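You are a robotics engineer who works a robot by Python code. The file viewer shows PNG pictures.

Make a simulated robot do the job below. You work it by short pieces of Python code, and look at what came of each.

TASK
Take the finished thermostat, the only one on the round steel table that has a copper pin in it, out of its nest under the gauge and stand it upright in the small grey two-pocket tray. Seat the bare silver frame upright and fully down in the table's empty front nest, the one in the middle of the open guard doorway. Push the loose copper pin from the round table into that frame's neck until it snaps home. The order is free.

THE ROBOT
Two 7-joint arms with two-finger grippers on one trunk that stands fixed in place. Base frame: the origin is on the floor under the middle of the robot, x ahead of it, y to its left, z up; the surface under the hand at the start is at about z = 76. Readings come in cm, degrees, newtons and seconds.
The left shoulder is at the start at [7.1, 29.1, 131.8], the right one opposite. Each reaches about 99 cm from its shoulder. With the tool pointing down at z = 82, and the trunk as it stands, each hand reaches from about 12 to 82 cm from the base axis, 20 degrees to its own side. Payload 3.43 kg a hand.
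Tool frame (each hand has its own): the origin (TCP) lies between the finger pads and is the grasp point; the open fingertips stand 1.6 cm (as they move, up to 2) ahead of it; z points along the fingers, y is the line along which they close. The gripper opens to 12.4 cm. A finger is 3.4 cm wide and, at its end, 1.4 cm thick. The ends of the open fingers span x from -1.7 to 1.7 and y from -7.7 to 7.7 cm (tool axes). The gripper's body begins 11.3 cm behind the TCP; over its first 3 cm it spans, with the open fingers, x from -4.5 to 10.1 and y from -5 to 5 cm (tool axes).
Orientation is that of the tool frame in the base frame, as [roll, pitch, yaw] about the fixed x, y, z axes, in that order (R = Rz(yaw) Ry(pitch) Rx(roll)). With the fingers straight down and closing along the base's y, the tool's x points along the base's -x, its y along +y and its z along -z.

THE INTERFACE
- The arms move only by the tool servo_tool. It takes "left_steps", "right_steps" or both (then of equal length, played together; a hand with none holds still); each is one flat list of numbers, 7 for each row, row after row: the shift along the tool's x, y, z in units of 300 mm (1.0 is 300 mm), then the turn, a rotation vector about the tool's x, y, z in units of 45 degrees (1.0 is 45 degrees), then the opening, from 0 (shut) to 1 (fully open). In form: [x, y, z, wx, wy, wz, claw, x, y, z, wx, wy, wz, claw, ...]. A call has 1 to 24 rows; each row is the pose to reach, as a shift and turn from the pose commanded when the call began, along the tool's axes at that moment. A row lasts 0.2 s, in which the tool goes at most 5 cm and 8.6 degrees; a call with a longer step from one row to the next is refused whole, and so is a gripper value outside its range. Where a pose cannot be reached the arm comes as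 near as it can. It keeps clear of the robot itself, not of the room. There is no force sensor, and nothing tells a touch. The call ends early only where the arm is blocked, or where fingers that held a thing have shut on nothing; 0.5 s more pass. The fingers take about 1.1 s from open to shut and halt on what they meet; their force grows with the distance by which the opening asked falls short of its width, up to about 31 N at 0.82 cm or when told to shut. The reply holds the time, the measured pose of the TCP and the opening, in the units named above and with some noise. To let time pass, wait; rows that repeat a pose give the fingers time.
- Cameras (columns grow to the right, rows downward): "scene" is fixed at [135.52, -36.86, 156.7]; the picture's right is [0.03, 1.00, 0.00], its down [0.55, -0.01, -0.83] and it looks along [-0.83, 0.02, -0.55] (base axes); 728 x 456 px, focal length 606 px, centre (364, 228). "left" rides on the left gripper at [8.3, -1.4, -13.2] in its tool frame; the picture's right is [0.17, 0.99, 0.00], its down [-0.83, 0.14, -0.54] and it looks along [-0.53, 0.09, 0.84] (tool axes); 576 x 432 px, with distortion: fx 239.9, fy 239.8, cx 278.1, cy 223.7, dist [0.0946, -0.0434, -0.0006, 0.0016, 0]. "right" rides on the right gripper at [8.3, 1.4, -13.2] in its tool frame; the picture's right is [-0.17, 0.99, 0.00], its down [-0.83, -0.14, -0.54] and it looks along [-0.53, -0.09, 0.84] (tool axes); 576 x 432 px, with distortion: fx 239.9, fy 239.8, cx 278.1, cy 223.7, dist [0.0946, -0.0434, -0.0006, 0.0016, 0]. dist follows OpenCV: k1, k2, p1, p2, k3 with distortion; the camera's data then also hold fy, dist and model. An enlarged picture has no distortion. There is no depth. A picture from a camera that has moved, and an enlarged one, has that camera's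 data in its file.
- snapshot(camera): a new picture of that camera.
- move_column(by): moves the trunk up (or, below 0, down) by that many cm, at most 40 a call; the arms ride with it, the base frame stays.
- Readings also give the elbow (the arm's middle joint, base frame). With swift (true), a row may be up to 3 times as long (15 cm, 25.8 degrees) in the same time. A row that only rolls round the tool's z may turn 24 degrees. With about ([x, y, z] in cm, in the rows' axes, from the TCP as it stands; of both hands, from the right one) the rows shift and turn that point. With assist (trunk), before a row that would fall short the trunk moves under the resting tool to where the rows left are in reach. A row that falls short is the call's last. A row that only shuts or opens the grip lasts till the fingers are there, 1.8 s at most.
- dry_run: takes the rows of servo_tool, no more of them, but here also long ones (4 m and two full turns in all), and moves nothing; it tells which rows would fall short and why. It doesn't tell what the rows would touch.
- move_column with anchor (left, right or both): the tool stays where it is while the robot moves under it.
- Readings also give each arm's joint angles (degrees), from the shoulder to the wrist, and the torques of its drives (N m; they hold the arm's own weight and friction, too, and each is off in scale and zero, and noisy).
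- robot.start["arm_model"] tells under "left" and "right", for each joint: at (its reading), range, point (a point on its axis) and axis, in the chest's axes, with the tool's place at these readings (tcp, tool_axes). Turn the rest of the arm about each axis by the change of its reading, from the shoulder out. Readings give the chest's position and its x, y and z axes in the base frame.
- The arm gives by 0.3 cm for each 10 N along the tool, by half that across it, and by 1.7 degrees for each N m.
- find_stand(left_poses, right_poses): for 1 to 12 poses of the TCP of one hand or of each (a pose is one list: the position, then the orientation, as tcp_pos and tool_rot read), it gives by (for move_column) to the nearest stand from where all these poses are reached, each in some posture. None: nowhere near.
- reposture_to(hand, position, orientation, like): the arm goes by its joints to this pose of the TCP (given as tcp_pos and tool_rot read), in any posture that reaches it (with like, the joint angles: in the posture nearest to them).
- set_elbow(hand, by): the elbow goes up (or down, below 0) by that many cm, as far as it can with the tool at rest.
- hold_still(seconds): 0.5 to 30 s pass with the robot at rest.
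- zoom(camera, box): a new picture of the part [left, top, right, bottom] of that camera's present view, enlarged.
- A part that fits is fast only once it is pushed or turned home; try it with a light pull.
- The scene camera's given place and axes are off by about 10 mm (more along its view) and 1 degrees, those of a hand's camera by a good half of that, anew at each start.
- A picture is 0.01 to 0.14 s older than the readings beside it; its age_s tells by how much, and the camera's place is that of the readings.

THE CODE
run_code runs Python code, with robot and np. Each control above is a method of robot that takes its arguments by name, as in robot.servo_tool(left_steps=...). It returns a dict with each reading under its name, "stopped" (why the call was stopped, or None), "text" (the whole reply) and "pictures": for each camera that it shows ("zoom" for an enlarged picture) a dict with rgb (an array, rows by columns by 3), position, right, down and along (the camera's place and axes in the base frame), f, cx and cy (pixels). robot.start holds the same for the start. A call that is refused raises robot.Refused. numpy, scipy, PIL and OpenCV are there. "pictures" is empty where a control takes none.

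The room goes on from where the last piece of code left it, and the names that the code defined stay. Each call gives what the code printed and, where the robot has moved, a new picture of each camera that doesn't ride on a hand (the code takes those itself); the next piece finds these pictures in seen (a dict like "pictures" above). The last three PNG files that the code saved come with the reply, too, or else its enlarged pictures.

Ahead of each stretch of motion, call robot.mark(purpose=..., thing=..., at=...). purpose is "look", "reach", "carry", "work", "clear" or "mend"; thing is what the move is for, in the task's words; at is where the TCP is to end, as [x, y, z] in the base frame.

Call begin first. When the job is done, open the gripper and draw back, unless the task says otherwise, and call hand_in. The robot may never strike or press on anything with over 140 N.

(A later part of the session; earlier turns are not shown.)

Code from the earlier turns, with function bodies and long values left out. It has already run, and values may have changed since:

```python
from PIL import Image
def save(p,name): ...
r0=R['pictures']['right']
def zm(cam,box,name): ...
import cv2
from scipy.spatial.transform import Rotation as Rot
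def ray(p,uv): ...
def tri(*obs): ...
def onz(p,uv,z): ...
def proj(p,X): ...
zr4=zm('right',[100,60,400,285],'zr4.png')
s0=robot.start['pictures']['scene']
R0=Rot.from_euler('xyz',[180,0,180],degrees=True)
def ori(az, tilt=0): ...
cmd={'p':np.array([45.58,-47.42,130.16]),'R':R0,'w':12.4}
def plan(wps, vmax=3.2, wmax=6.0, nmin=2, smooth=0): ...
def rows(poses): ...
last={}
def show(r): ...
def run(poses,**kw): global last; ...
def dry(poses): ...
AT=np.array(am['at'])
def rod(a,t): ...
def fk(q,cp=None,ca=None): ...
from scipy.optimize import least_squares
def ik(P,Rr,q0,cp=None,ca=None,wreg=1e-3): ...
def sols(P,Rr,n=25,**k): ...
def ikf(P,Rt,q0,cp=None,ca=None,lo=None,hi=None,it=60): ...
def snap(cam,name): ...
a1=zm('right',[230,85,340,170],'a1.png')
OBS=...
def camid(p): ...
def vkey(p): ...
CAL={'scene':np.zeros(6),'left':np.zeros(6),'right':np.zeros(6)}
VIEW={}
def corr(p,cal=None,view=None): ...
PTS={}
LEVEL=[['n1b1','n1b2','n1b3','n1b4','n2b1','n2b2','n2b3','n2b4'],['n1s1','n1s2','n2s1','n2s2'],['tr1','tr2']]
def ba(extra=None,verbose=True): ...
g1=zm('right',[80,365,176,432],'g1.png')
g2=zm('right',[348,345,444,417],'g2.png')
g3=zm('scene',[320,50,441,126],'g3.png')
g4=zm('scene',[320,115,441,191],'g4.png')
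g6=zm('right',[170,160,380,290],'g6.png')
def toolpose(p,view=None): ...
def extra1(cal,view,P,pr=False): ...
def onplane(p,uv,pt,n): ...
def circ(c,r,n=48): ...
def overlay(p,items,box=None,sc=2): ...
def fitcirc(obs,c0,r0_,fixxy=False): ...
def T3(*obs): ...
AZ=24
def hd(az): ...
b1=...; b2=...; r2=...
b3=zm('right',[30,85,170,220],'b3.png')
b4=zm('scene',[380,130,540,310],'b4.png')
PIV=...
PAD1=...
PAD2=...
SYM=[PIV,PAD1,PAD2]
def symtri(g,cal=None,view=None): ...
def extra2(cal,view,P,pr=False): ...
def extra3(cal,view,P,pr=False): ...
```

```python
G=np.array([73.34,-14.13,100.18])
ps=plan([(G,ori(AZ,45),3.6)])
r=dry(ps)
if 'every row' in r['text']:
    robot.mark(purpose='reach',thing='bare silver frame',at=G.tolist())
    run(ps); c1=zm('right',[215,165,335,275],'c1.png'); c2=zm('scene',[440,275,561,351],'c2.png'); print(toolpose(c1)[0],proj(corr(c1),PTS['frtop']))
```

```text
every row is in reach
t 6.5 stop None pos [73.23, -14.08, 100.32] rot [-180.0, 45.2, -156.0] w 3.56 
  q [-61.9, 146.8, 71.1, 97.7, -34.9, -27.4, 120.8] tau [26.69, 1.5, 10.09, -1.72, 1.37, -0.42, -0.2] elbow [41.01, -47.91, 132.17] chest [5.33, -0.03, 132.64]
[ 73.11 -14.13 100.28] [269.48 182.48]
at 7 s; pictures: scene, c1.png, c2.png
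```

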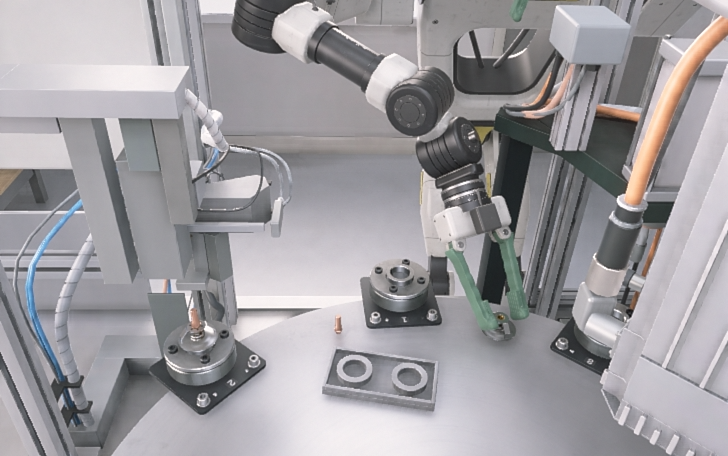

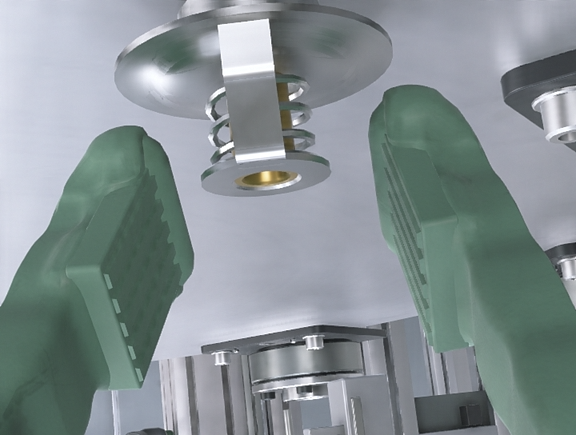

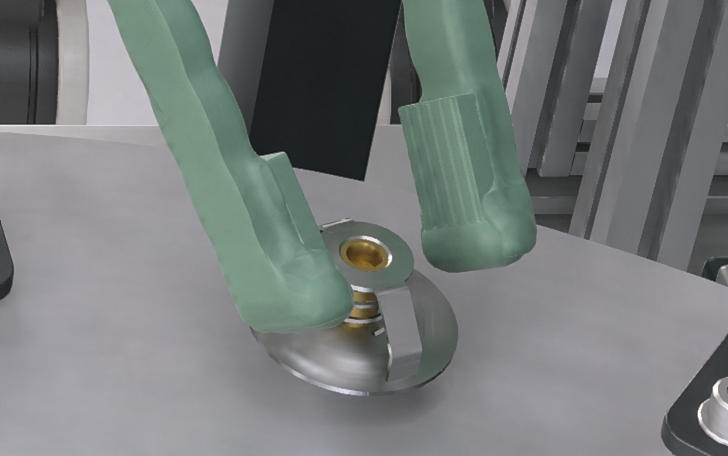

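```python
G=G+0.25*hd(AZ)+[0,0,-0.1]
robot.mark(purpose='reach',thing='bare silver frame',at=G.tolist())
run([(G,ori(AZ,45),3.0),(G,ori(AZ,45),2.4),(G,ori(AZ,45),0)])
d1=zm('right',[215,165,335,275],'d1.png'); d2=zm('scene',[440,275,561,351],'d2.png'); print(toolpose(d1)[0],proj(corr(d1),PTS['frtop']))
```

```text
t 7.6 stop None pos [73.55, -14.13, 100.32] rot [-179.9, 45.2, -156.0] w 2.08 
  q [-62.5, 146.7, 72.3, 97.2, -35.5, -27.4, 120.0] tau [26.68, 2.33, 10.3, -1.02, 1.17, -0.49, -0.14] elbow [41.01, -47.42, 131.99] chest [5.33, -0.03, 132.65]
[ 73.42 -14.06 100.2 ] [271.03 181.96]
at 8 s; pictures: scene, d1.png, d2.png
```

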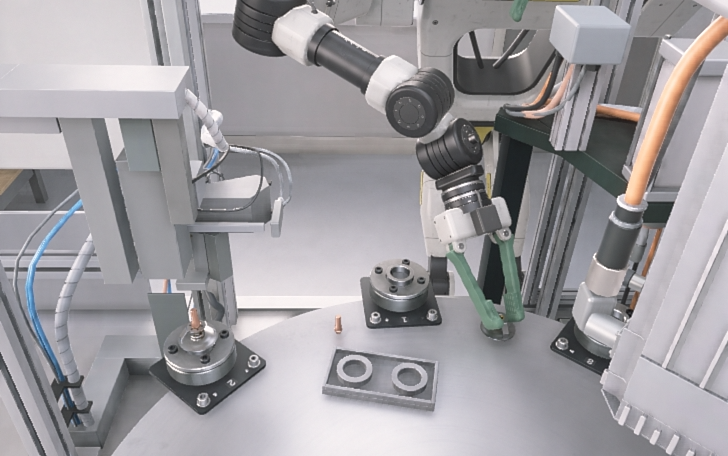

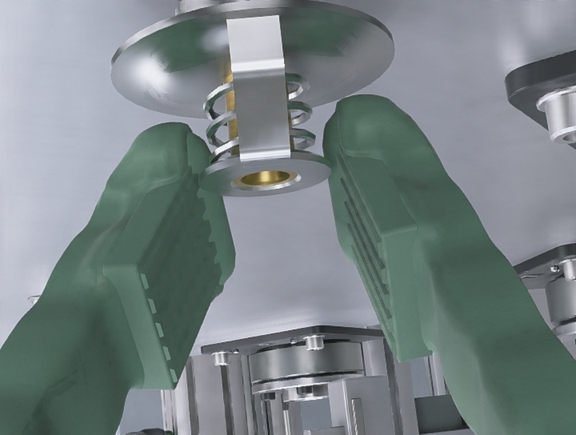

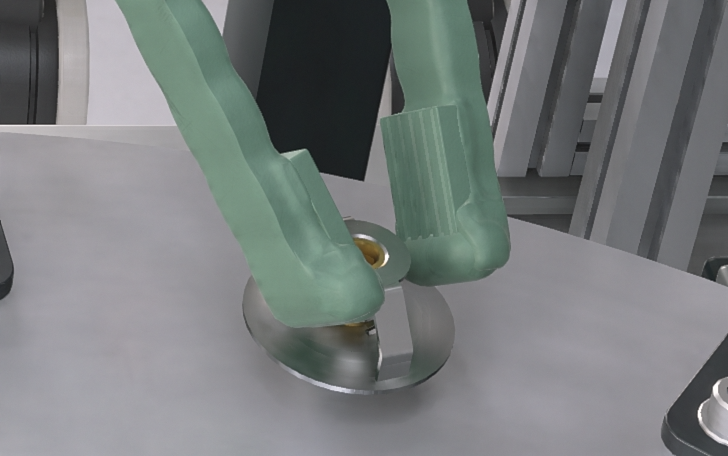

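```python
N=np.array([65.08,-27.79,100.8])
H=np.array([N[0]+0.14,N[1]+0.06,105.7])
ps=plan([(G+[-0.5,-0.4,3.5],ori(AZ,45),0),([70,-19.5,106.8],ori(22,45),0),([66,-26.3,106.8],ori(20,45),0),(H,ori(20,45),0)],vmax=2.4)
r=dry(ps)
if 'every row' in r['text']:
    robot.mark(purpose='carry',thing='bare silver frame',at=[H[0],H[1],103.9])
    run(ps); e1=zm('right',[195,110,355,250],'e1.png'); e2=zm('scene',[340,220,461,296],'e2.png'); r3=snap('right','r3.png'); print(toolpose(e1)[0],[(n,proj(corr(e1),PTS[n])) for n in ('n1ring','n1b1','n1b2','n1b3','n1b4')])
```

```text
every row is in reach
t 10.3 stop None pos [65.22, -27.73, 105.61] rot [179.8, 45.1, -160.2] w 2.08 
  q [-48.7, 124.3, 63.5, 118.5, -37.3, -26.6, 122.6] tau [20.85, 4.59, 10.02, -2.4, 1.53, -0.52, -0.25] elbow [30.89, -59.34, 136.86] chest [5.34, -0.01, 132.63]
[ 65.12 -27.61 105.58] [('n1ring', array([248.98, 151.45])), ('n1b1', array([107.5 , 111.68])), ('n1b2', array([336.1 ,  62.89])), ('n1b3', array([360.93, 166.48])), ('n1b4', array([183.84, 199.56]))]
at 10 s; pictures: scene, e1.png, e2.png, r3.png
```

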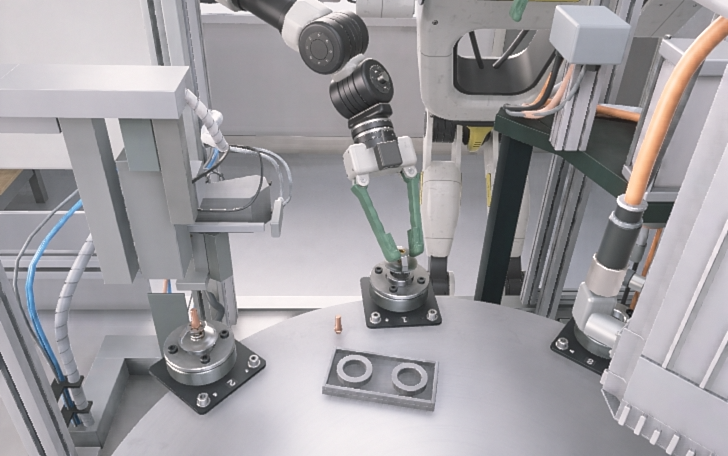

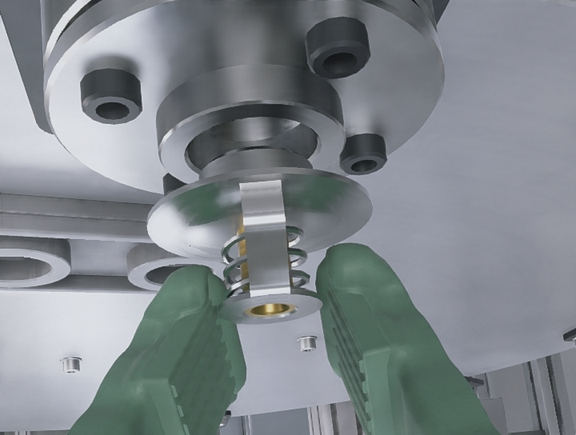

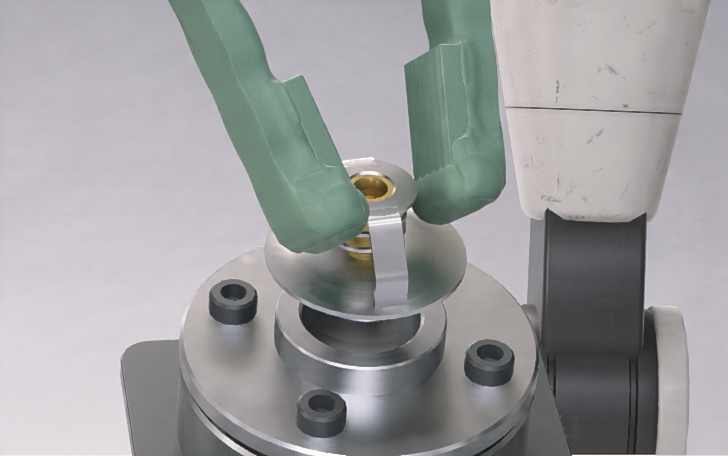

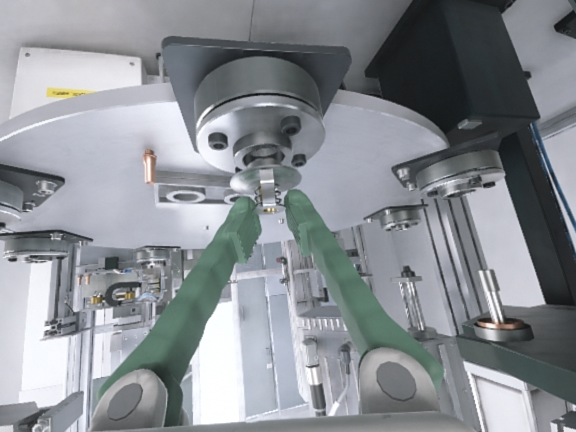

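```python
def resect(p,pts):
    k=vkey(p)
    def f(x):
        q=corr(p,CAL,{k:x});return np.r_[np.concatenate([proj(q,X)-uv for X,uv in pts]),x/[.1,.1,.1,.15,.15,.15]]
    s=least_squares(f,np.zeros(6));VIEW[k]=s.x;print('resect',s.x,s.fun[:-6],toolpose(p)[0])
resect(e1,[(PTS['n1b1'],(112,111)),(PTS['n1b2'],(339,61)),(PTS['n1b3'],(363,165))])
print('scene chk',[proj(corr(e2),PTS[n]) for n in ('n1b1','n1b3','n1b4')])
print('top',T3((e1,(269,309)),(e2,(371,187))))
print('flange',fitcirc([(e2,[(264,250),(467,260),(365,317),(290,292),(440,296)]),(e1,[(147,222),(372,205),(260,173),(200,181),(330,177)])],[65,-27.7,102.7],2.5))
print('ring',fitcirc([(e2,[(275,315),(446,320),(360,367),(300,352),(420,356)]),(e1,[(158,155),(345,138),(250,101),(190,117),(310,111)])],N,2.1))
print('stub',[onplane(corr(e1),uv,N,hd(20)) for uv in ((200,170),(311,162))])
q=corr(zr4)
for z in (105,110,115,120): print(z,'bracket',onz(q,(207,188),z),onz(q,(195,205),z),'box',onz(q,(88,68),z),onz(q,(135,185),z))
print('post',[onz(q,uv,76.5) for uv in ((255,118),(275,118),(277,140))])
```

```text
resect [-0.06  0.04 -0.06 -0.01 -0.04  0.04] [-0.61 -0.56  0.18  0.56  0.37  0.08] [ 65.09 -27.69 105.63]
scene chk [array([232.58, 291.36]), array([489.67, 351.36]), array([321.09, 401.94])]
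top (array([ 64.98, -27.79, 104.64]), [0.04, 0.04])
flange (array([ 64.96, -27.82, 102.61,   2.5 ]), np.float64(0.102))
ring (array([ 65.13, -27.82, 100.82,   2.15]), np.float64(0.082))
stub [array([ 65.51, -28.98, 101.07]), array([ 64.63, -26.57, 101.31])]
105 bracket [ 47.64 -58.64 105.  ] [ 48.89 -60.11 105.  ] box [ 37.66 -64.46 105.  ] [ 46.44 -64.47 105.  ]
110 bracket [ 46.24 -56.96 110.  ] [ 47.33 -58.24 110.  ] box [ 37.54 -62.03 110.  ] [ 45.2  -62.04 110.  ]
115 bracket [ 44.84 -55.28 115.  ] [ 45.78 -56.37 115.  ] box [ 37.43 -59.6  115.  ] [ 43.96 -59.61 115.  ]
120 bracket [ 43.45 -53.6  120.  ] [ 44.22 -54.5  120.  ] box [ 37.31 -57.17 120.  ] [ 42.71 -57.18 120.  ]
post [array([ 47.46, -58.95,  76.5 ]), array([ 47.89, -56.31,  76.5 ]), array([ 50.69, -56.7 ,  76.5 ])]
at 10 s; pictures: none, as the robot has not moved
```

```python
h1=zm('scene',[0,0,300,190],'h1.png')
l2=snap('left','l2.png')
im=cv2.resize(np.asarray(r0['rgb'])[40:432,0:260],None,fx=2,fy=2,interpolation=cv2.INTER_CUBIC);Image.fromarray(im).save('r0c.png')
q=corr(s0)
for z in (100,105,110,115):
    X=onz(corr(zr4),(135,185),z);print(z,X,proj(corr(h1),X),proj(corr(h1),X+[0,-12,0]),proj(corr(h1),X+[0,0,25]))
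```

```text
100 [ 47.68 -66.9  100.  ] [394.27 508.21] [223.44 507.38] [329.34 169.29]
105 [ 46.44 -64.47 105.  ] [422.11 439.19] [248.52 438.01] [360.41  82.5 ]
110 [ 45.2  -62.04 110.  ] [450.89 367.81] [274.47 366.25] [392.71  -7.76]
115 [ 43.96 -59.61 115.  ] [480.69 293.94] [301.33 291.97] [ 426.32 -101.69]
at 10 s; pictures: h1.png, l2.png, r0c.png
```

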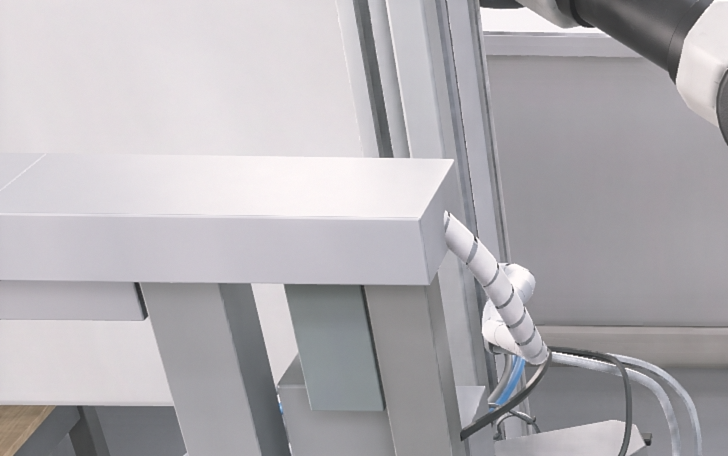

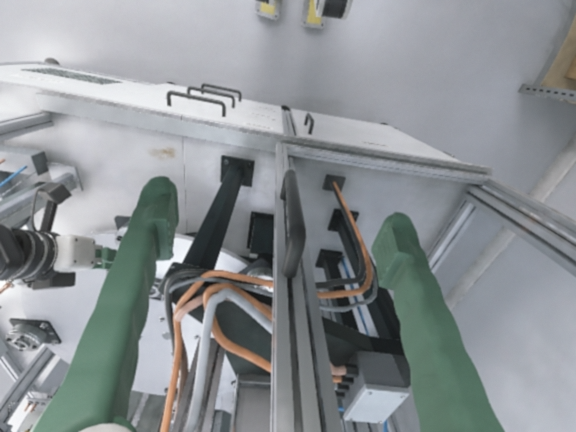

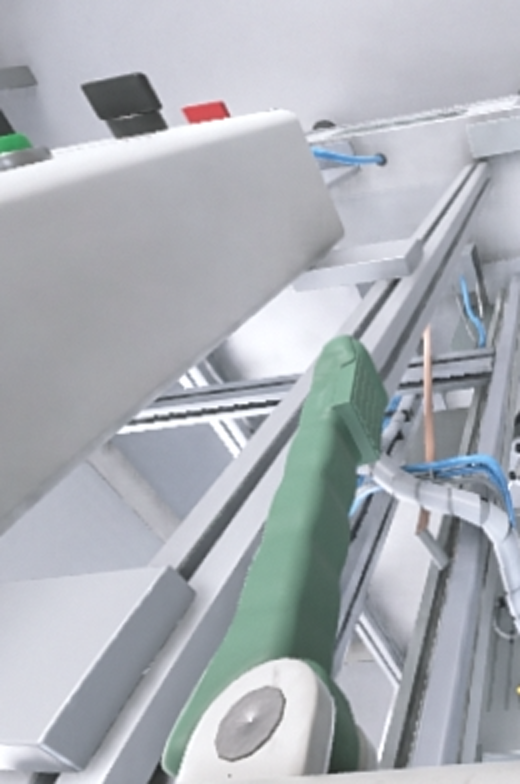

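```python
def sim(poses,q0,p0=None,R0_=None):
    q=np.array(q0,float);out=[];pp=cmd['p'] if p0 is None else p0;RR=cmd['R'] if R0_ is None else R0_
    for p,Rr,w in poses:
        rv=(RR.inv()*Rr).as_rotvec()
        for s in (.5,1):
            q,e=ikf(pp+(p-pp)*s,(RR*Rot.from_rotvec(rv*s)).as_matrix(),q)
        pp,RR=p,Rr;out.append((q.copy(),e))
    return out
keep=dict(cmd)
cmd.update(p=G,R=ori(24,45)); o=sim(plan([(G+[-0.5,-0.4,3.5],ori(AZ,45),0),([70,-19.5,106.8],ori(22,45),0),([66,-26.3,106.8],ori(20,45),0),(H,ori(20,45),0)],vmax=2.4),[-62.5,146.7,72.3,97.2,-35.5,-27.4,120]);print(o[-1],fk(o[-1][0])[2][3])
cmd.update(p=np.array([45.58,-47.42,130.16]),R=R0); o=sim(plan([([59,-30.8,116.7],ori(13.75,24.75),8.3)]),AT);print(o[-1],fk(o[-1][0])[2][3])
cmd.update(keep)
p,Rm,pts,axs=fk(last['right_joint angles']);print(pts,axs)
h2=zm('left',[0,170,130,300],'h2.png')
```

```text
(array([-55.08, 122.97,  72.5 , 118.33, -41.81, -27.47, 121.07]), np.float64(0.002875327572471776)) [ 30.49 -59.82 134.63]
(array([ -9.07, 140.45,  37.32, 118.57, -46.42,   8.83, 148.46]), np.float64(0.0037311057541022587)) [ 26.83 -52.21 155.75]
[[  7.13 -21.72 131.78]
 [  7.13 -29.21 131.78]
 [ 13.39 -38.75 133.54]
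 [ 30.68 -59.38 136.91]
 [ 46.48 -37.91 129.42]
 [ 48.94 -33.78 123.  ]
 [ 52.61 -32.45 119.12]] [[ 0.   -1.    0.  ]
 [-0.27  0.    0.96]
 [ 0.54 -0.83  0.15]
 [ 0.11  0.25  0.96]
 [ 0.87 -0.49  0.02]
 [ 0.38  0.71  0.6 ]
 [ 0.67  0.24 -0.71]]
at 10 s; pictures: h2.png
```

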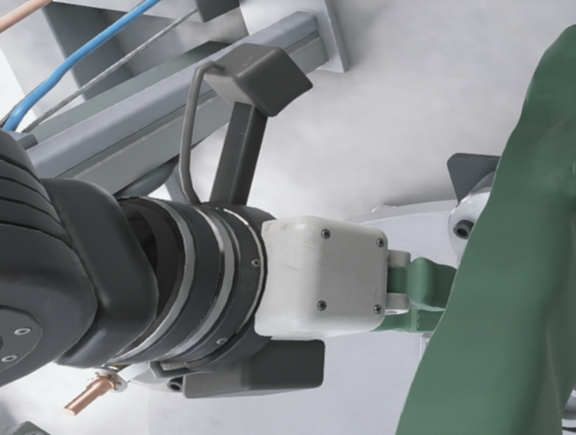

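```python
S=np.array([65.35,-27.71,103.88])
robot.mark(purpose='carry',thing='bare silver frame',at=S.tolist())
O=ori(20,45)
run([(np.r_[S[:2],z],O,0) for z in (105.45,105.05,104.65,104.25,103.98,103.88)])
f1=zm('right',[195,130,355,270],'f1.png'); f2=zm('scene',[340,230,461,306],'f2.png'); print(toolpose(f1)[0],[(n,proj(corr(f1),PTS[n])) for n in ('n1b1','n1b2','n1b3')]); print(proj(corr(f1),np.r_[N[:2],103]),proj(corr(f2),np.r_[N[:2],103]))
```

```text
t 11.9 stop None pos [65.36, -27.54, 103.97] rot [179.8, 45.1, -160.2] w 2.08 
  q [-47.5, 125.7, 58.2, 117.9, -32.5, -27.4, 121.9] tau [19.41, 5.6, 8.57, -1.18, 0.69, -0.25, -0.06] elbow [31.38, -58.82, 137.32] chest [5.32, -0.02, 132.6]
[ 65.24 -27.56 103.92] [('n1b1', array([110.12, 123.45])), ('n1b2', array([345.18,  76.64])), ('n1b3', array([368.4 , 163.88]))]
[265.49 250.66] [366. 183.]
at 12 s; pictures: scene, f1.png, f2.png
```

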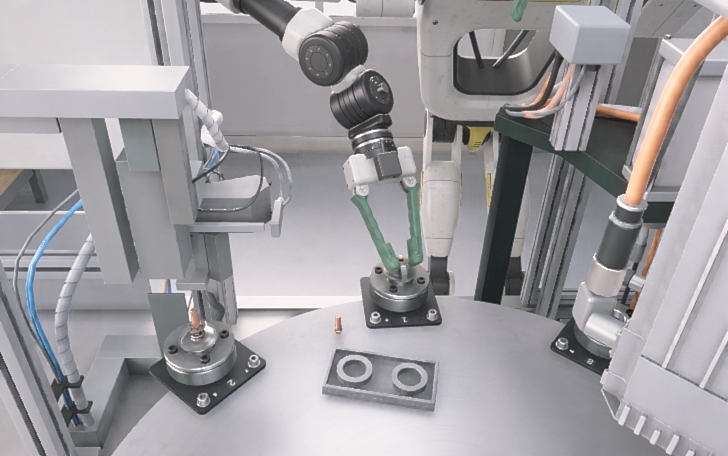

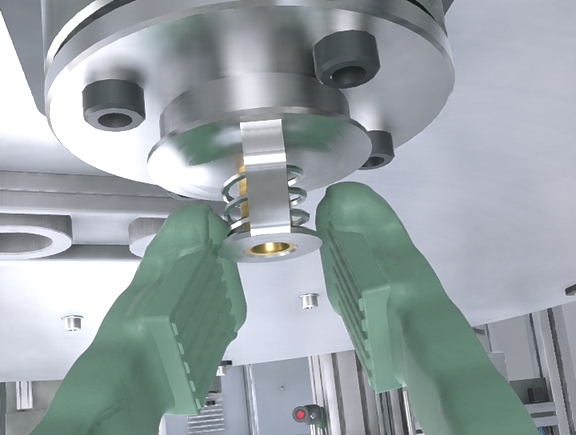

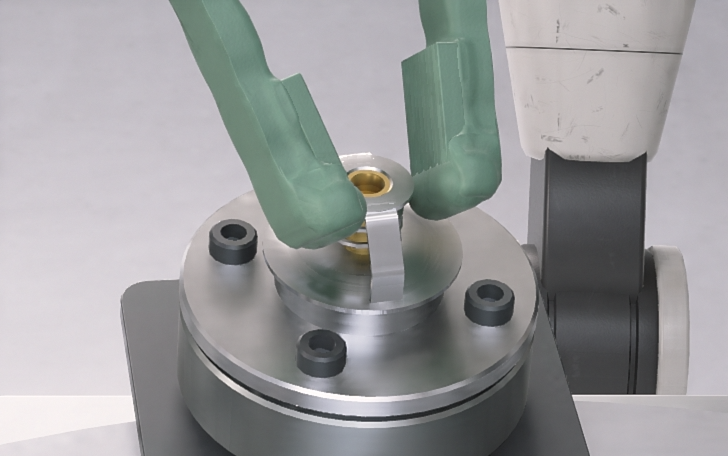

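```python
resect(f1,[(PTS['n1b1'],(114,120)),(PTS['n1b2'],(349,74))])
print('top',T3((f1,(269,248)),(f2,(368,184))))
BOX={'ctl':([37.6,-95,107],[46,-63.3,170]),'btn':([34.5,-95,108],[37.6,-65,170]),'post':([47.5,-59.6,76],[50.8,-56.3,200]),'brk':([46,-70,106],[47.6,-57.3,109]),'brk2':([46,-70,132],[47.6,-57.3,140]),
'gpost':([62.4,-59,76],[66.8,-54.8,170]),'house':([72.2,-54,116],[78,-44,122]),'cab':([68,-56,119],[78,-43,128]),'block':([74,-56.6,109.8],[80,-50.1,117]),'plat':([53.3,-14.3,76],[57,-5,124])}
def bd(X,b): return np.linalg.norm(np.maximum(0,np.maximum(np.array(b[0])-X,X-np.array(b[1]))),axis=-1).min()
def clear(q):
    p,Rm,pts,axs=fk(q)
    S_=np.concatenate([np.linspace(pts[i],pts[i+1],8) for i in range(2,6)]+[np.linspace(pts[6],p-14*Rm[:,2],4)])
    d={k:bd(S_,b) for k,b in BOX.items()};ks=sorted(d,key=d.get)[:3];return [(k,round(float(d[k]),1)) for k in ks]
def simshow(ps,q0=None,step=1):
    o=sim(ps,last['right_joint angles'] if q0 is None else q0)
    for i,(q,e) in enumerate(o):
        if i%step==0 or i==len(o)-1:print(ps[i][0].round(1),q.round(0),round(e,2),fk(q)[2][3].round(1),clear(q))
    return o[-1][0]
Pn=PTS['pintop'].copy()
PA,PTL=10,30
PO=ori(PA,PTL)
PG=np.r_[Pn[:2],99.2]-0.45*hd(PA)
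pre=PG+[0,0,3.2]-0.8*hd(PA)
ps=plan([(S+[0,-0.2,2.6],ori(19,43),4),([69.5,-34,105.8],ori(13,34),3.4),(pre,PO,3.0)],vmax=2.4)
simshow(ps+[(PG,PO,3),(PG+[0,0,6],PO,0),(np.array([65,-28,108]),PO,0),(np.array([65,-28,105.5]),PO,0)])
dry(ps+[(PG,PO,3),(PG+[0,0,6],PO,0),(np.array([65,-28,108]),PO,0),(np.array([65,-28,105.5]),PO,0)]);
```

```text
resect [-0.06  0.05 -0.01 -0.03 -0.03 -0.05] [-0.11  0.44 -0.02 -0.32] [ 65.26 -27.63 103.97]
top (array([ 65.12, -27.76, 103.  ]), [0.02, 0.02])
[ 65.4 -27.7 104.6] [-47. 126.  58. 118. -34. -27. 123.] 0.01 [ 31.3 -58.7 137.8] [('btn', 7.1), ('ctl', 7.8), ('brk2', 11.1)]
[ 65.4 -27.9 106.4] [-44. 127.  59. 118. -38. -24. 127.] 0.0 [ 31.3 -58.4 139.1] [('btn', 7.3), ('ctl', 8.0), ('brk2', 11.3)]
[ 65.8 -28.7 106.4] [-43. 128.  59. 116. -41. -22. 129.] 0.0 [ 31.7 -57.9 139.7] [('btn', 7.6), ('ctl', 8.0), ('brk2', 11.1)]
[ 67.1 -30.6 106.3] [-42. 129.  59. 112. -44. -18. 129.] 0.0 [ 32.  -57.5 140.1] [('btn', 7.9), ('ctl', 8.0), ('brk2', 10.5)]
[ 68.7 -32.9 106. ] [-42. 130.  59. 106. -46. -13. 129.] 0.0 [ 32.5 -57.  140.4] [('ctl', 8.1), ('btn', 8.2), ('brk2', 9.7)]
[ 69.9 -34.6 105.6] [-42. 131.  58. 102. -47. -10. 128.] 0.0 [ 33.  -56.5 140.5] [('ctl', 8.2), ('btn', 8.6), ('cab', 8.9)]
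[ 70.9 -36.  104.3] [-44. 132.  58.  98. -47.  -8. 127.] 0.02 [ 33.7 -56.  140. ] [('cab', 7.6), ('ctl', 8.3), ('brk2', 8.6)]
[ 71.5 -36.9 102.9] [-45. 133.  57.  95. -46.  -7. 126.] 0.01 [ 34.3 -55.6 139.4] [('cab', 6.8), ('brk2', 8.2), ('post', 8.2)]
[ 71.7 -37.2 102.4] [-46. 133.  57.  94. -46.  -6. 126.] 0.0 [ 34.5 -55.5 139.2] [('cab', 6.6), ('brk2', 8.1), ('post', 8.1)]
[ 72.5 -37.1  99.2] [-49. 135.  56.  91. -43.  -7. 125.] 0.0 [ 35.5 -54.7 137.6] [('cab', 7.2), ('brk2', 7.9), ('post', 8.1)]
[ 72.5 -37.1 105.2] [-43. 134.  58.  92. -48.  -4. 126.] 0.0 [ 34.5 -55.  140.6] [('cab', 5.5), ('brk2', 8.3), ('post', 8.3)]
[ 65 -28 108] [-39. 137.  61. 111. -57. -11. 146.] 0.01 [ 34.9 -53.4 143.4] [('ctl', 10.2), ('btn', 11.6), ('brk2', 11.6)]
[ 65.  -28.  105.5] [-41. 137.  61. 111. -55. -14. 145.] 0.02 [ 35.4 -53.4 142.1] [('ctl', 10.1), ('brk2', 11.0), ('btn', 11.6)]
every row is in reach
at 12 s; pictures: scene
```

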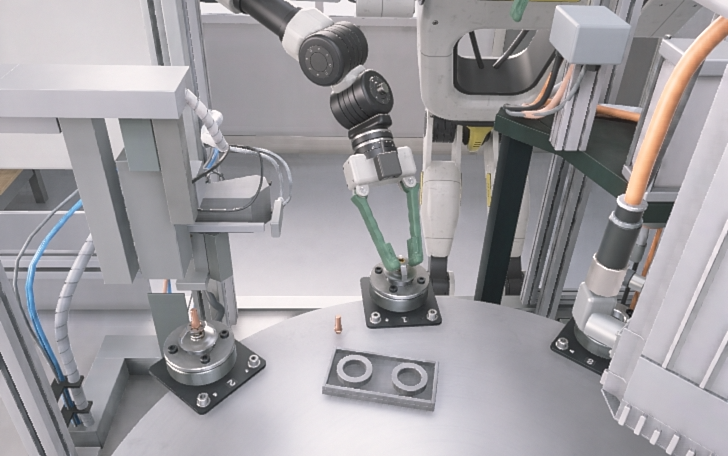

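```python
PA,PTL=5,30
PO=ori(PA,PTL)
PG=np.r_[Pn[:2],99.2]-0.45*hd(PA)
pre=PG+[0,0,3.2]-0.8*hd(PA)
robot.mark(purpose='clear',thing='bare silver frame',at=(S+[0,-0.2,2.6]).tolist())
run([(S,O,3.6)])
ps=plan([(S+[0,-0.2,2.6],ori(19,43),3.6),([69.5,-34,105.8],ori(10,34),3.2),(pre,PO,2.8)],vmax=2.4)
r=dry(ps+[(PG,PO,3),(PG+[-2,2,7],PO,0),(np.array([65,-28,108]),PO,0),(np.array([65,-28,105.5]),PO,0)])
if 'every row' in r['text']:
    robot.mark(purpose='reach',thing='loose copper pin',at=PG.tolist())
    run(ps); r4=snap('right','r4.png'); i1=zm('right',[210,140,340,260],'i1.png'); i2=zm('scene',[290,250,440,345],'i2.png'); print(toolpose(i1)[0],proj(corr(i1),Pn))
```

```text
t 12.7 stop None pos [65.36, -27.78, 103.93] rot [179.8, 45.1, -160.1] w 3.67 
  q [-47.6, 125.7, 58.2, 117.9, -32.4, -27.5, 121.8] tau [20.59, 4.96, 9.43, -1.7, 1.31, -0.62, -0.23] elbow [31.29, -58.92, 137.32] chest [5.33, -0.03, 132.6]
every row is in reach
t 14.8 stop None pos [71.57, -37.26, 102.4] rot [179.9, 30.2, -175.1] w 2.86 
  q [-45.6, 133.9, 57.7, 94.5, -48.2, -9.1, 132.3] tau [25.2, 5.33, 9.31, -2.75, 0.77, -0.49, -0.04] elbow [34.86, -54.8, 138.78] chest [5.34, -0.05, 132.61]
[ 71.55 -37.03 102.39] [273.59 204.85]
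at 15 s; pictures: scene, r4.png, i1.png, i2.png
```

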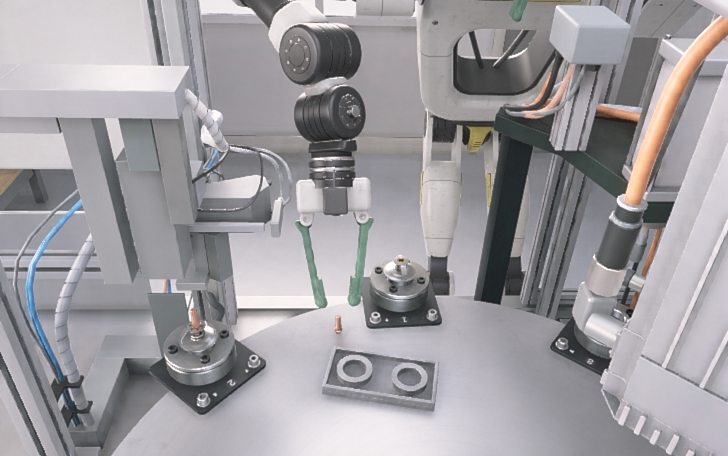

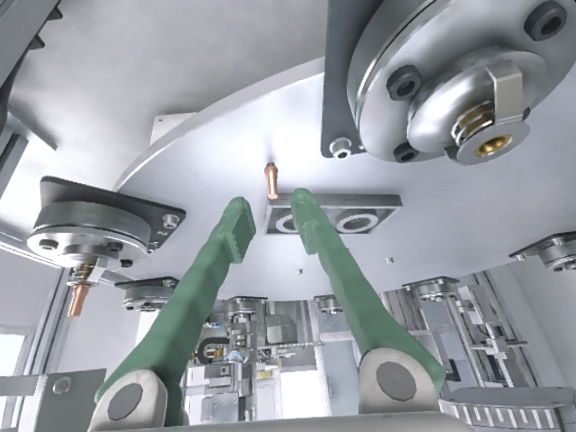

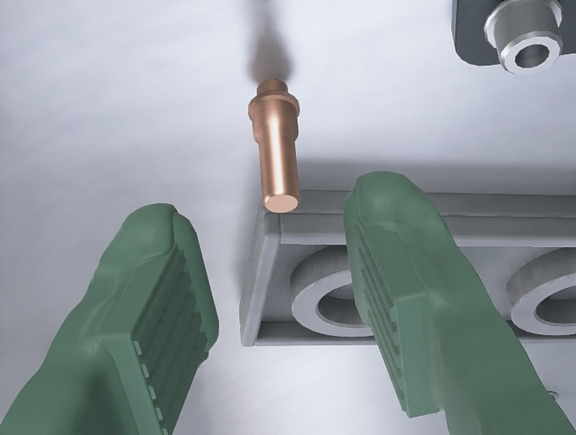

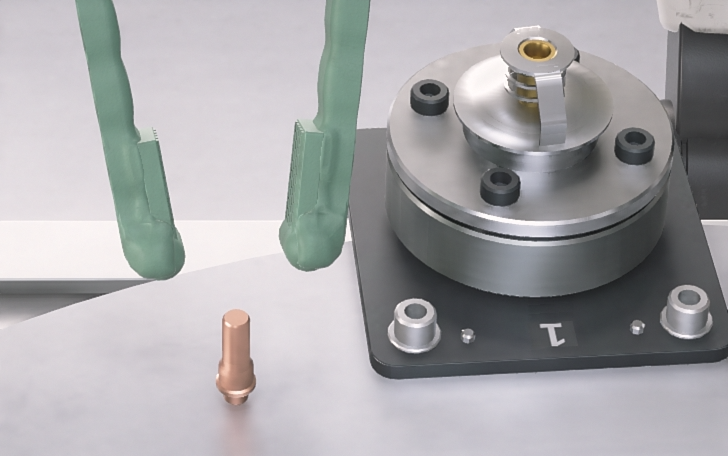

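```python
j1=zm('right',[20,215,160,325],'j1.png'); j2=zm('right',[370,45,560,180],'j2.png'); j3=zm('scene',[170,295,230,355],'j3.png')
for n in ('n2b1','n2b2','n2b4','thtop'):print(n,proj(corr(j1),PTS[n]))
for n in ('n1b1','n1b4'):print(n,proj(corr(j2),PTS[n]))
print(proj(corr(i1),PTS['n1s1']))
```

```text
n2b1 [370.2  138.83]
n2b2 [414.64 202.14]
n2b4 [117.69 129.53]
thtop [219.14 397.54]
n1b1 [ 95.03 147.32]
n1b4 [109.94 348.97]
[523.07  57.45]
at 15 s; pictures: j1.png, j2.png, j3.png
```

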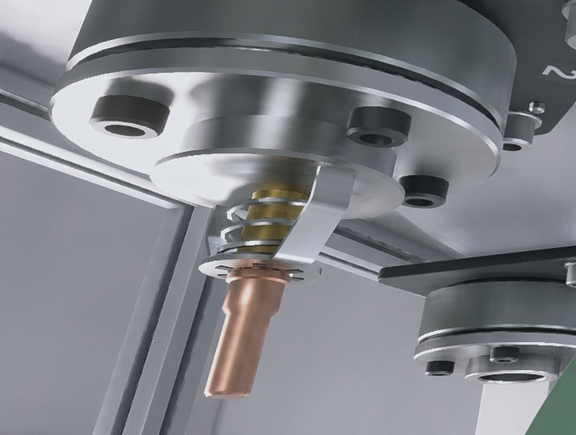

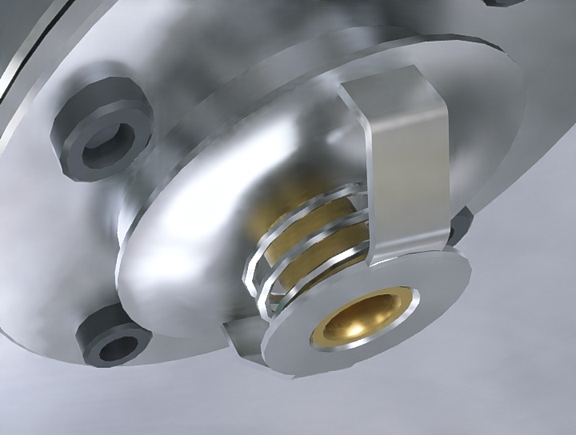

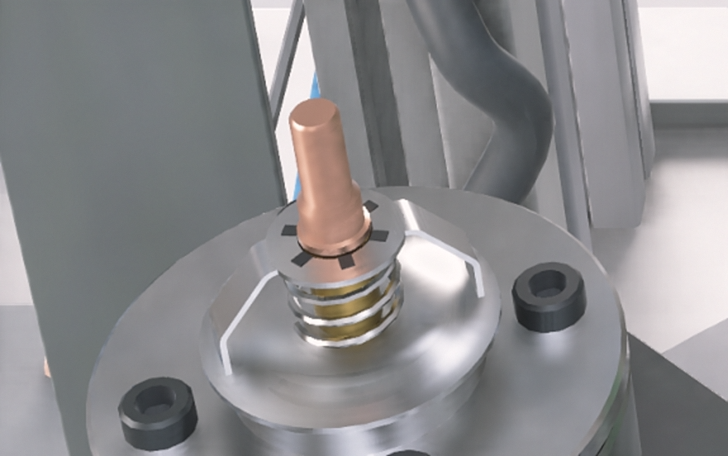

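```python
OBS['n2b1'].append((j1,(376,139)));OBS['n2b2'].append((j1,(420,202)));OBS['n2b4'].append((j1,(124,130)));OBS['thtop']+=[(j1,(226,396)),(j3,(314,115))]
OBS['n1b1']+=[(j2,(108,148)),(e1,(112,111))];OBS['n1b4'].append((j2,(119,349)));OBS['n1s1'].append((i1,(531,56)));OBS['pintop']+=[(i1,(281,203)),(i2,(236,317))]
OBS['n1b2'].append((e1,(339,61)));OBS['n1b3'].append((e1,(363,165)))
OBS['bore']=[(j2,(366,316)),(i2,(537,49))]
PAD3=[(i1,i1,(392,298),[1,1,1]),(i1,i1,(408,416),[-1,1,1]),(i1,i1,(133,337),[1,-1,1]),(i2,i1,(303,132),[-1,1,1]),(i2,i1,(158,140),[-1,-1,1])]
SYM=[PIV,PAD1,PAD2,PAD3]
import inspect
def ba(extra=None,verbose=True):
    names=list(OBS); vk=list({vkey(p) for n in names for p,_ in OBS[n] if camid(p)=='right'})
    x0=np.r_[CAL['scene'],CAL['left'],CAL['right'],np.zeros(6*len(vk)),np.concatenate([tri(*[(corr(p),uv) for p,uv in OBS[n]])[0] for n in names])]
    def un(x):
        return {'scene':x[:6],'left':x[6:12],'right':x[12:18]},{k:x[18+6*i:24+6*i] for i,k in enumerate(vk)},dict(zip(names,x[18+6*len(vk):].reshape(-1,3)))
    def f(x):
        cal,view,P=un(x);o=[];cache={}
        for n in names:
            for p,uv in OBS[n]:
                if id(p) not in cache: cache[id(p)]=corr(p,cal,view)
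                o+=list((proj(cache[id(p)],P[n])-uv)/1.0)
        o+=list(cal['scene']/[.8,.8,1.5,.8,.8,.8])+list(cal['left']/.45)+list(cal['right']/.45)
        for k in vk:o+=list(view[k]/[.08,.08,.08,.1,.1,.1])
        for g in LEVEL:
            z=np.array([P[n][2] for n in g]);o+=list((z-z.mean())/0.02)
        if extra:o+=list(extra(cal,view,P))
        return np.array(o)
    s=least_squares(f,x0,loss='soft_l1',f_scale=1.5)
    cal,view,P=un(s.x);CAL.update(cal);VIEW.update(view);PTS.update(P)
    print(cal,'\nviews',list(view.values()))
    if verbose:
      for n in names: print(n,P[n],[np.round(proj(corr(p),P[n])-uv,1).tolist() for p,uv in OBS[n]])
ba(extra3);extra3(CAL,VIEW,PTS,True);print(toolpose(i1)[0],cmd['p'])
Pn=PTS['pintop'].copy()
t,Rt=toolpose(i1);print('pin in tool',Rt.T@(Pn-t))
for nm,uv in (('bottomL',(257,88)),('bottomR',(286,85)),('collarL',(248,110)),('collarR',(299,106)),('sleeveL',(253,138)),('sleeveR',(298,133)),('shankL',(259,147)),('shankR',(295,143)),('topL',(263,202)),('topR',(300,199))):
    print(nm,onplane(corr(i1),uv,Pn,hd(0))-Pn)
T=PTS['thtop'];n=T-corr(j1)['position'];n[2]=0;n/=np.linalg.norm(n)
for nm,uv in (('collarL',(226,275)),('collarR',(290,278)),('plateL',(199,268)),('plateR',(322,273)),('sleeveL',(221,309)),('flangeL',(150,177)),('flangeR',(405,195))):
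    print(nm,onplane(corr(j1),uv,T,n)-T)
a=onz(corr(j3),(228,374),101.2);b=onz(corr(j3),(482,297),101.2);print('bridge',np.degrees(np.arctan2(*(a-b)[1::-1])))
```

```text
{'scene': array([-0.15, -0.83, -0.85, -1.22,  1.21, -1.03]), 'left': array([ 0.18, -0.52,  0.22,  0.39,  0.63, -0.12]), 'right': array([ 0.36, -0.22, -0.76, -0.41,  0.07, -0.36])} 
views [array([-0.04, -0.05,  0.01,  0.02,  0.07, -0.01]), array([-0.1 , -0.02, -0.01, -0.03, -0.  , -0.01]), array([ 0.04,  0.03,  0.01, -0.  ,  0.06,  0.06]), array([ 0.13,  0.04, -0.01, -0.01, -0.02,  0.  ]), array([-0.01,  0.03, -0.03, -0.01, -0.01,  0.01])]
n1b1 [ 63.93 -30.86 100.55] [[0.3, 0.1], [0.5, 0.6], [-0.2, -0.3], [-0.4, -0.2]]
n1b2 [ 61.96 -26.53 100.54] [[-0.3, -0.2], [0.4, -0.4], [-0.7, 1.3], [0.2, 0.2]]
n1b3 [ 66.29 -24.61 100.54] [[0.0, 0.5], [0.7, 1.7], [0.6, -0.0], [-0.5, -0.4], [0.3, 0.1]]
n1b4 [ 68.21 -28.94 100.55] [[0.1, 0.0], [0.3, 1.8], [-0.1, -1.1], [-0.1, -0.2]]
n1s1 [ 70.89 -31.56  97.56] [[-0.0, -0.0], [-0.0, -0.1], [-0.0, -0.7], [0.5, 0.9], [-0.0, 0.4]]
n1s2 [ 70.31 -23.17  97.56] [[0.8, 0.2], [-0.2, -0.2], [-0.2, -1.2], [-0.2, 0.4]]
n1ring [ 65.06 -27.75 100.8 ] [[0.2, -0.0], [-0.1, -0.0]]
n2b1 [ 77.31 -51.95 100.54] [[1.2, 0.5], [-0.4, -0.6], [-0.6, 1.1], [0.0, -0.2]]
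n2b2 [ 81.74 -53.65 100.54] [[0.1, 0.3], [1.6, -0.8], [-0.8, 1.4], [-0.2, 0.1]]
n2b3 [ 80.04 -58.13 100.54] [[-0.6, -0.3], [0.6, 0.0]]
n2b4 [ 75.6  -56.36 100.55] [[-0.3, 0.3], [0.3, -0.0], [-0.1, -0.4]]
n2s1 [ 79.13 -48.11  97.56] [[0.2, -0.0], [-0.1, 0.3], [-0.3, -0.1], [0.3, -0.1]]
n2s2 [ 85.41 -53.64  97.56] [[1.2, 0.3], [-2.1, -0.1], [0.1, 0.6]]
thtop [ 78.73 -55.04 105.76] [[-0.1, 1.7], [-0.1, 0.1], [0.3, -0.5], [0.4, -0.0], [-0.3, -1.0]]
pintop [ 72.91 -36.95  99.21] [[-0.0, -0.3], [0.7, -0.0], [0.2, -0.7], [-0.3, -0.6], [-0.1, 0.7], [-0.1, 0.5]]
frtop [ 73.32 -14.06  99.27] [[0.2, -0.4], [0.1, -0.0], [0.1, -0.1], [-1.1, -0.3], [0.7, 0.1]]
tr1 [ 81.14 -34.8   97.7 ] [[-0.2, -0.0], [-0.2, 0.3], [0.3, -0.1]]
tr2 [ 82.61 -27.77  97.7 ] [[-0.3, -0.2], [-0.8, -0.4], [1.1, 0.2]]
bore [ 65.02 -27.69 103.01] [[-0.2, -0.1], [0.4, -0.3]]
[  1.39   3.8  -10.44] [0.02 0.01 0.02 0.01 0.02 0.02]
[ 1.21  4.11 -2.  ] [0.04 0.03 0.03 0.05 0.01 0.03 0.03]
[ 1.21  2.76 -2.01] [0.05 0.06 0.02 0.06 0.03 0.03]
[ 1.2   2.09 -2.18] [0.04 0.02 0.03 0.01 0.03]
[ 71.53 -37.12 102.37] [ 71.71 -37.12 102.4 ]
pin in tool [0.39 0.06 3.43]
bottomL [ 0.   -0.34 -3.28]
bottomR [ 0.    0.34 -3.28]
collarL [ 0.   -0.58 -2.65]
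collarR [ 0.    0.6  -2.63]
sleeveL [ 0.   -0.51 -1.84]
sleeveR [ 0.    0.52 -1.86]
shankL [ 0.   -0.39 -1.57]
shankR [ 0.    0.43 -1.59]
topL [ 0.   -0.38 -0.09]
topR [ 0.    0.42 -0.07]
collarL [-0.4  -0.47 -2.62]
collarR [ 0.37  0.44 -2.65]
plateL [-0.74 -0.86 -2.74]
plateR [ 0.76  0.89 -2.81]
sleeveL [-0.34 -0.4  -1.86]
flangeL [-1.61 -1.89 -4.7 ]
flangeR [ 1.63  1.91 -4.94]
bridge -65.5455556587417
at 15 s; pictures: none, as the robot has not moved
```

```python
PG=np.array([72.88,-36.96,99.0])
robot.mark(purpose='reach',thing='loose copper pin',at=PG.tolist())
run(plan([(PG,PO,1.8)]))
k1=zm('right',[225,165,321,270],'k1.png'); k2=zm('scene',[280,280,401,356],'k2.png'); print(toolpose(k1)[0],proj(corr(k1),Pn))
t,Rt=toolpose(k1)
ax=[t+Rt@[x,0,z] for x,z in [(0,0),(0.4,1.0)]]+[t+[0.15,0.013,-d] for d in np.arange(0,3.2,.4)]
Image.fromarray(overlay(k1,[np.array(ax)],[130,0,450,435],2)).save('k1o.png')
```

```text
t 15.9 stop None pos [72.8, -37.0, 99.08] rot [179.9, 30.2, -175.1] w 1.84 
  q [-49.5, 136.1, 56.7, 90.6, -44.3, -9.7, 130.9] tau [25.93, 4.13, 9.33, -2.85, 0.82, -0.57, -0.11] elbow [36.38, -53.42, 137.74] chest [5.32, -0.03, 132.61]
[ 72.83 -36.95  99.06] [285.16 256.22]
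at 16 s; pictures: scene, k1.png, k2.png, k1o.png
```

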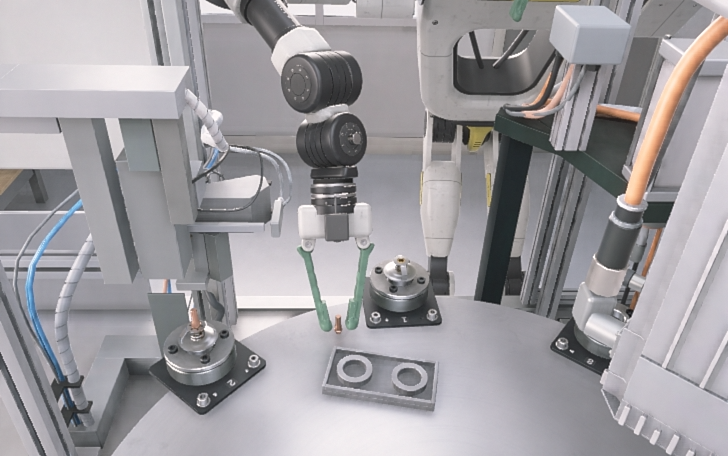

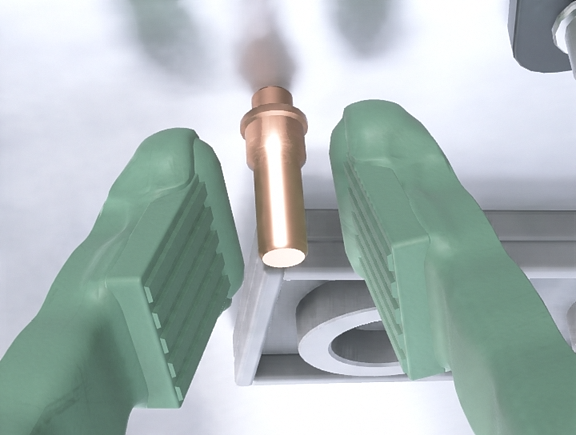

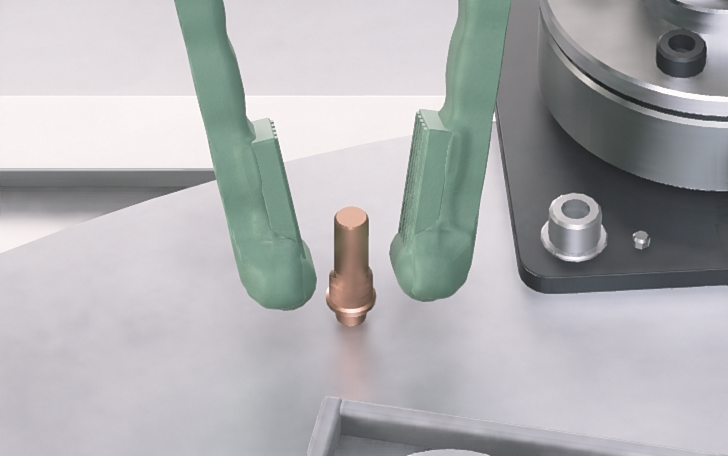

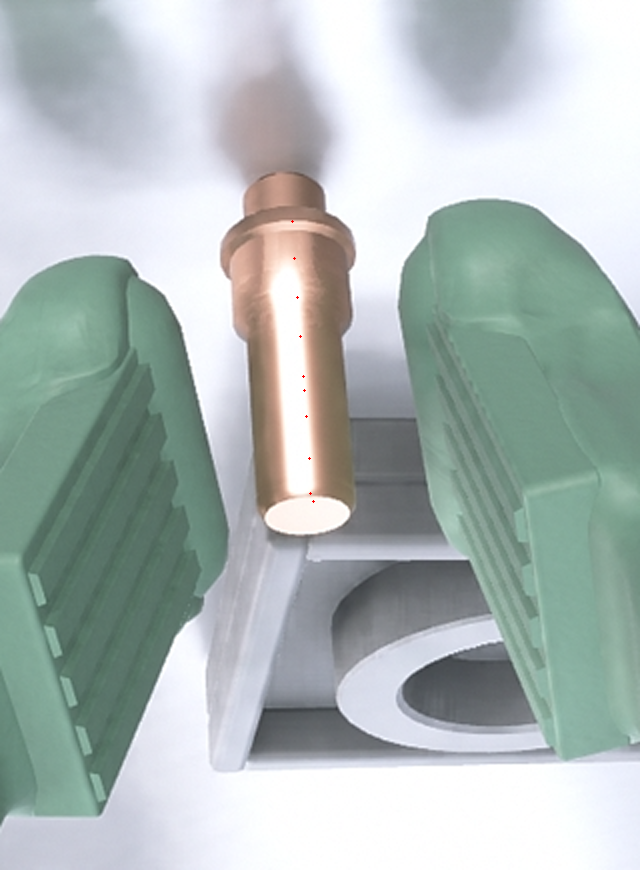

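```python
robot.mark(purpose='reach',thing='loose copper pin',at=PG.tolist())
run([(PG,PO,0)])
m1=zm('right',[225,165,321,270],'m1.png'); m2=zm('scene',[280,280,401,356],'m2.png'); print(toolpose(m1)[0])
```

```text
t 16.6 stop None pos [72.8, -37.0, 99.08] rot [179.9, 30.2, -175.1] w 0.78 
  q [-49.5, 136.1, 56.7, 90.6, -44.3, -9.7, 131.0] tau [25.57, 4.72, 9.2, -3.28, 0.69, -0.39, -0.13] elbow [36.33, -53.71, 137.62] chest [5.33, -0.03, 132.61]
[ 72.83 -36.95  99.07]
at 17 s; pictures: scene, m1.png, m2.png
```

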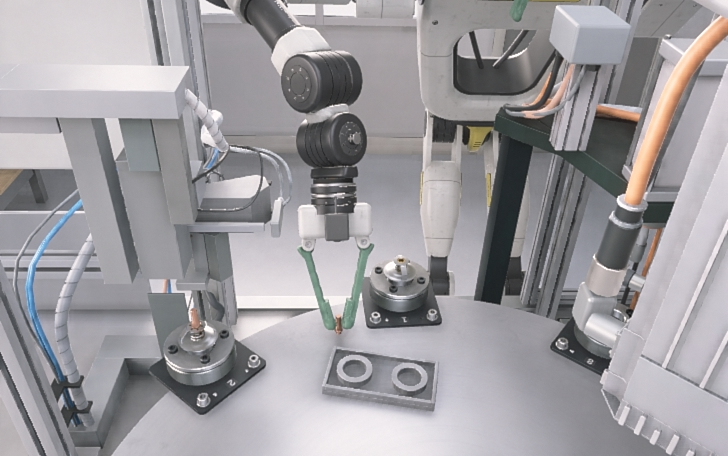

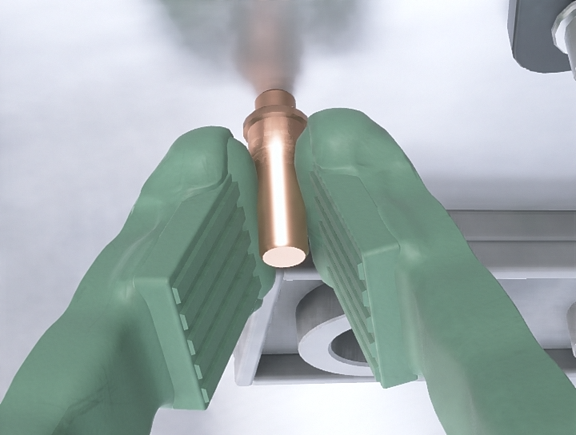

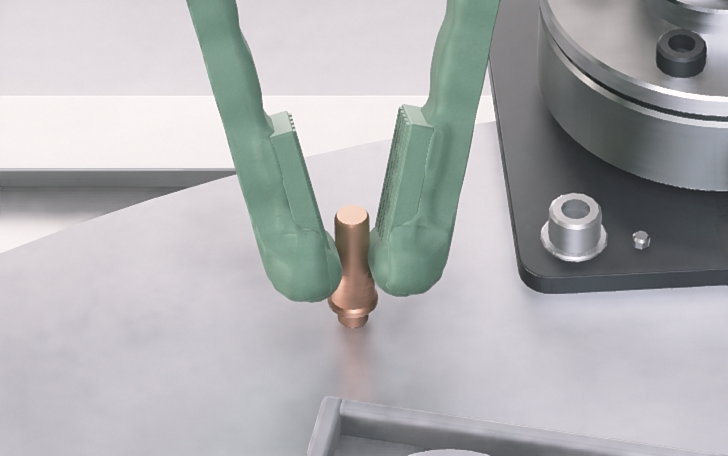

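```python
B=PTS['bore'].copy()
HP=np.array([B[0]-0.08,B[1]-0.03,106.6])
ps=plan([(PG+[-0.6,0.5,4],PO,0),([69.8,-33.5,107.3],PO,0),([65.9,-28.9,107.7],PO,0),(HP,PO,0)],vmax=2.4)
simshow(ps,step=3)
r=dry(ps)
if 'every row' in r['text']:
    robot.mark(purpose='carry',thing='loose copper pin',at=HP.tolist())
    run(ps); n1=zm('right',[225,160,321,235],'n1.png'); n2=zm('scene',[360,220,440,280],'n2.png'); n3=zm('right',[190,95,360,225],'n3.png'); print(toolpose(n1)[0],proj(corr(n1),B),proj(corr(n2),B))
```

```text
[ 72.9 -36.9  99.6] [-49. 136.  57.  91. -45.  -9. 131.] 0.0 [ 36.2 -53.9 137.9] [('cab', 7.6), ('post', 8.4), ('brk2', 8.4)]
[ 71.4 -35.5 105.4] [-43. 136.  59.  96. -52.  -8. 135.] 0.0 [ 35.  -54.2 141.1] [('cab', 7.9), ('brk2', 9.3), ('post', 9.4)]
[ 67.6 -30.9 107.6] [-40. 137.  61. 106. -57. -11. 146.] 0.0 [ 35.1 -53.4 143. ] [('ctl', 10.2), ('brk2', 11.0), ('post', 11.5)]
[ 64.9 -27.7 106.6] [-40. 139.  61. 111. -58. -14. 153.] 0.0 [ 36.  -52.2 143.1] [('ctl', 11.2), ('brk2', 11.6), ('post', 11.9)]
every row is in reach
t 18.2 stop stopped in row 7 (right hand): the held thing left the tool; the commanded pose is now the measured one pos [68.87, -32.49, 107.49] rot [-180.0, 30.3, -175.1] w 0.0 
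  q [-40.5, 135.9, 60.6, 102.6, -55.7, -10.2, 141.8] tau [24.09, 6.21, 9.49, -3.93, 0.54, -0.5, -0.15] elbow [34.82, -53.82, 142.26] chest [5.33, -0.01, 132.65]
time: 18.2
left_tcp_pos: [35.56, -1.19, 131.53]
left_tool_rot: [179.9, 0.0, 180.0]
left_width: 12.4
left_joint angles: [164.2, 2.9, -85.0, 102.7, -83.7, 48.7, -165.0]
left_joint torques: [15.95, 6.52, 6.86, -5.23, 0.04, 0.08, -0.04]
left_elbow: [32.48, 27.93, 160.83]
right_tcp_pos: [68.87, -32.49, 107.49]
right_tool_rot: [-180.0, 30.3, -175.1]
right_width: 0.0
right_joint angles: [-40.5, 135.9, 60.6, 102.6, -55.7, -10.2, 141.8]
right_joint torques: [24.09, 6.21, 9.49, -3.93, 0.54, -0.5, -0.15]
right_elbow: [34.82, -53.82, 142.26]
right joints allow a turn about the tool's z of: [30.0, -320.0]
trunk travel left (down, up): [-47.2, 11.9]
chest position: [5.33, -0.01, 132.65]
chest axes: [[0.9014, -0.0001, -0.433], [0.0, 1.0, -0.0001], [0.433, 0.0001, 0.9014]]
stopped in row 7 (right hand): the held thing left the tool; the commanded pose is now the measured one
[ 68.92 -32.52 107.26] [ 682.79 -192.63] [372.52 305.06]
at 18 s; pictures: scene, n1.png, n2.png, n3.png
```

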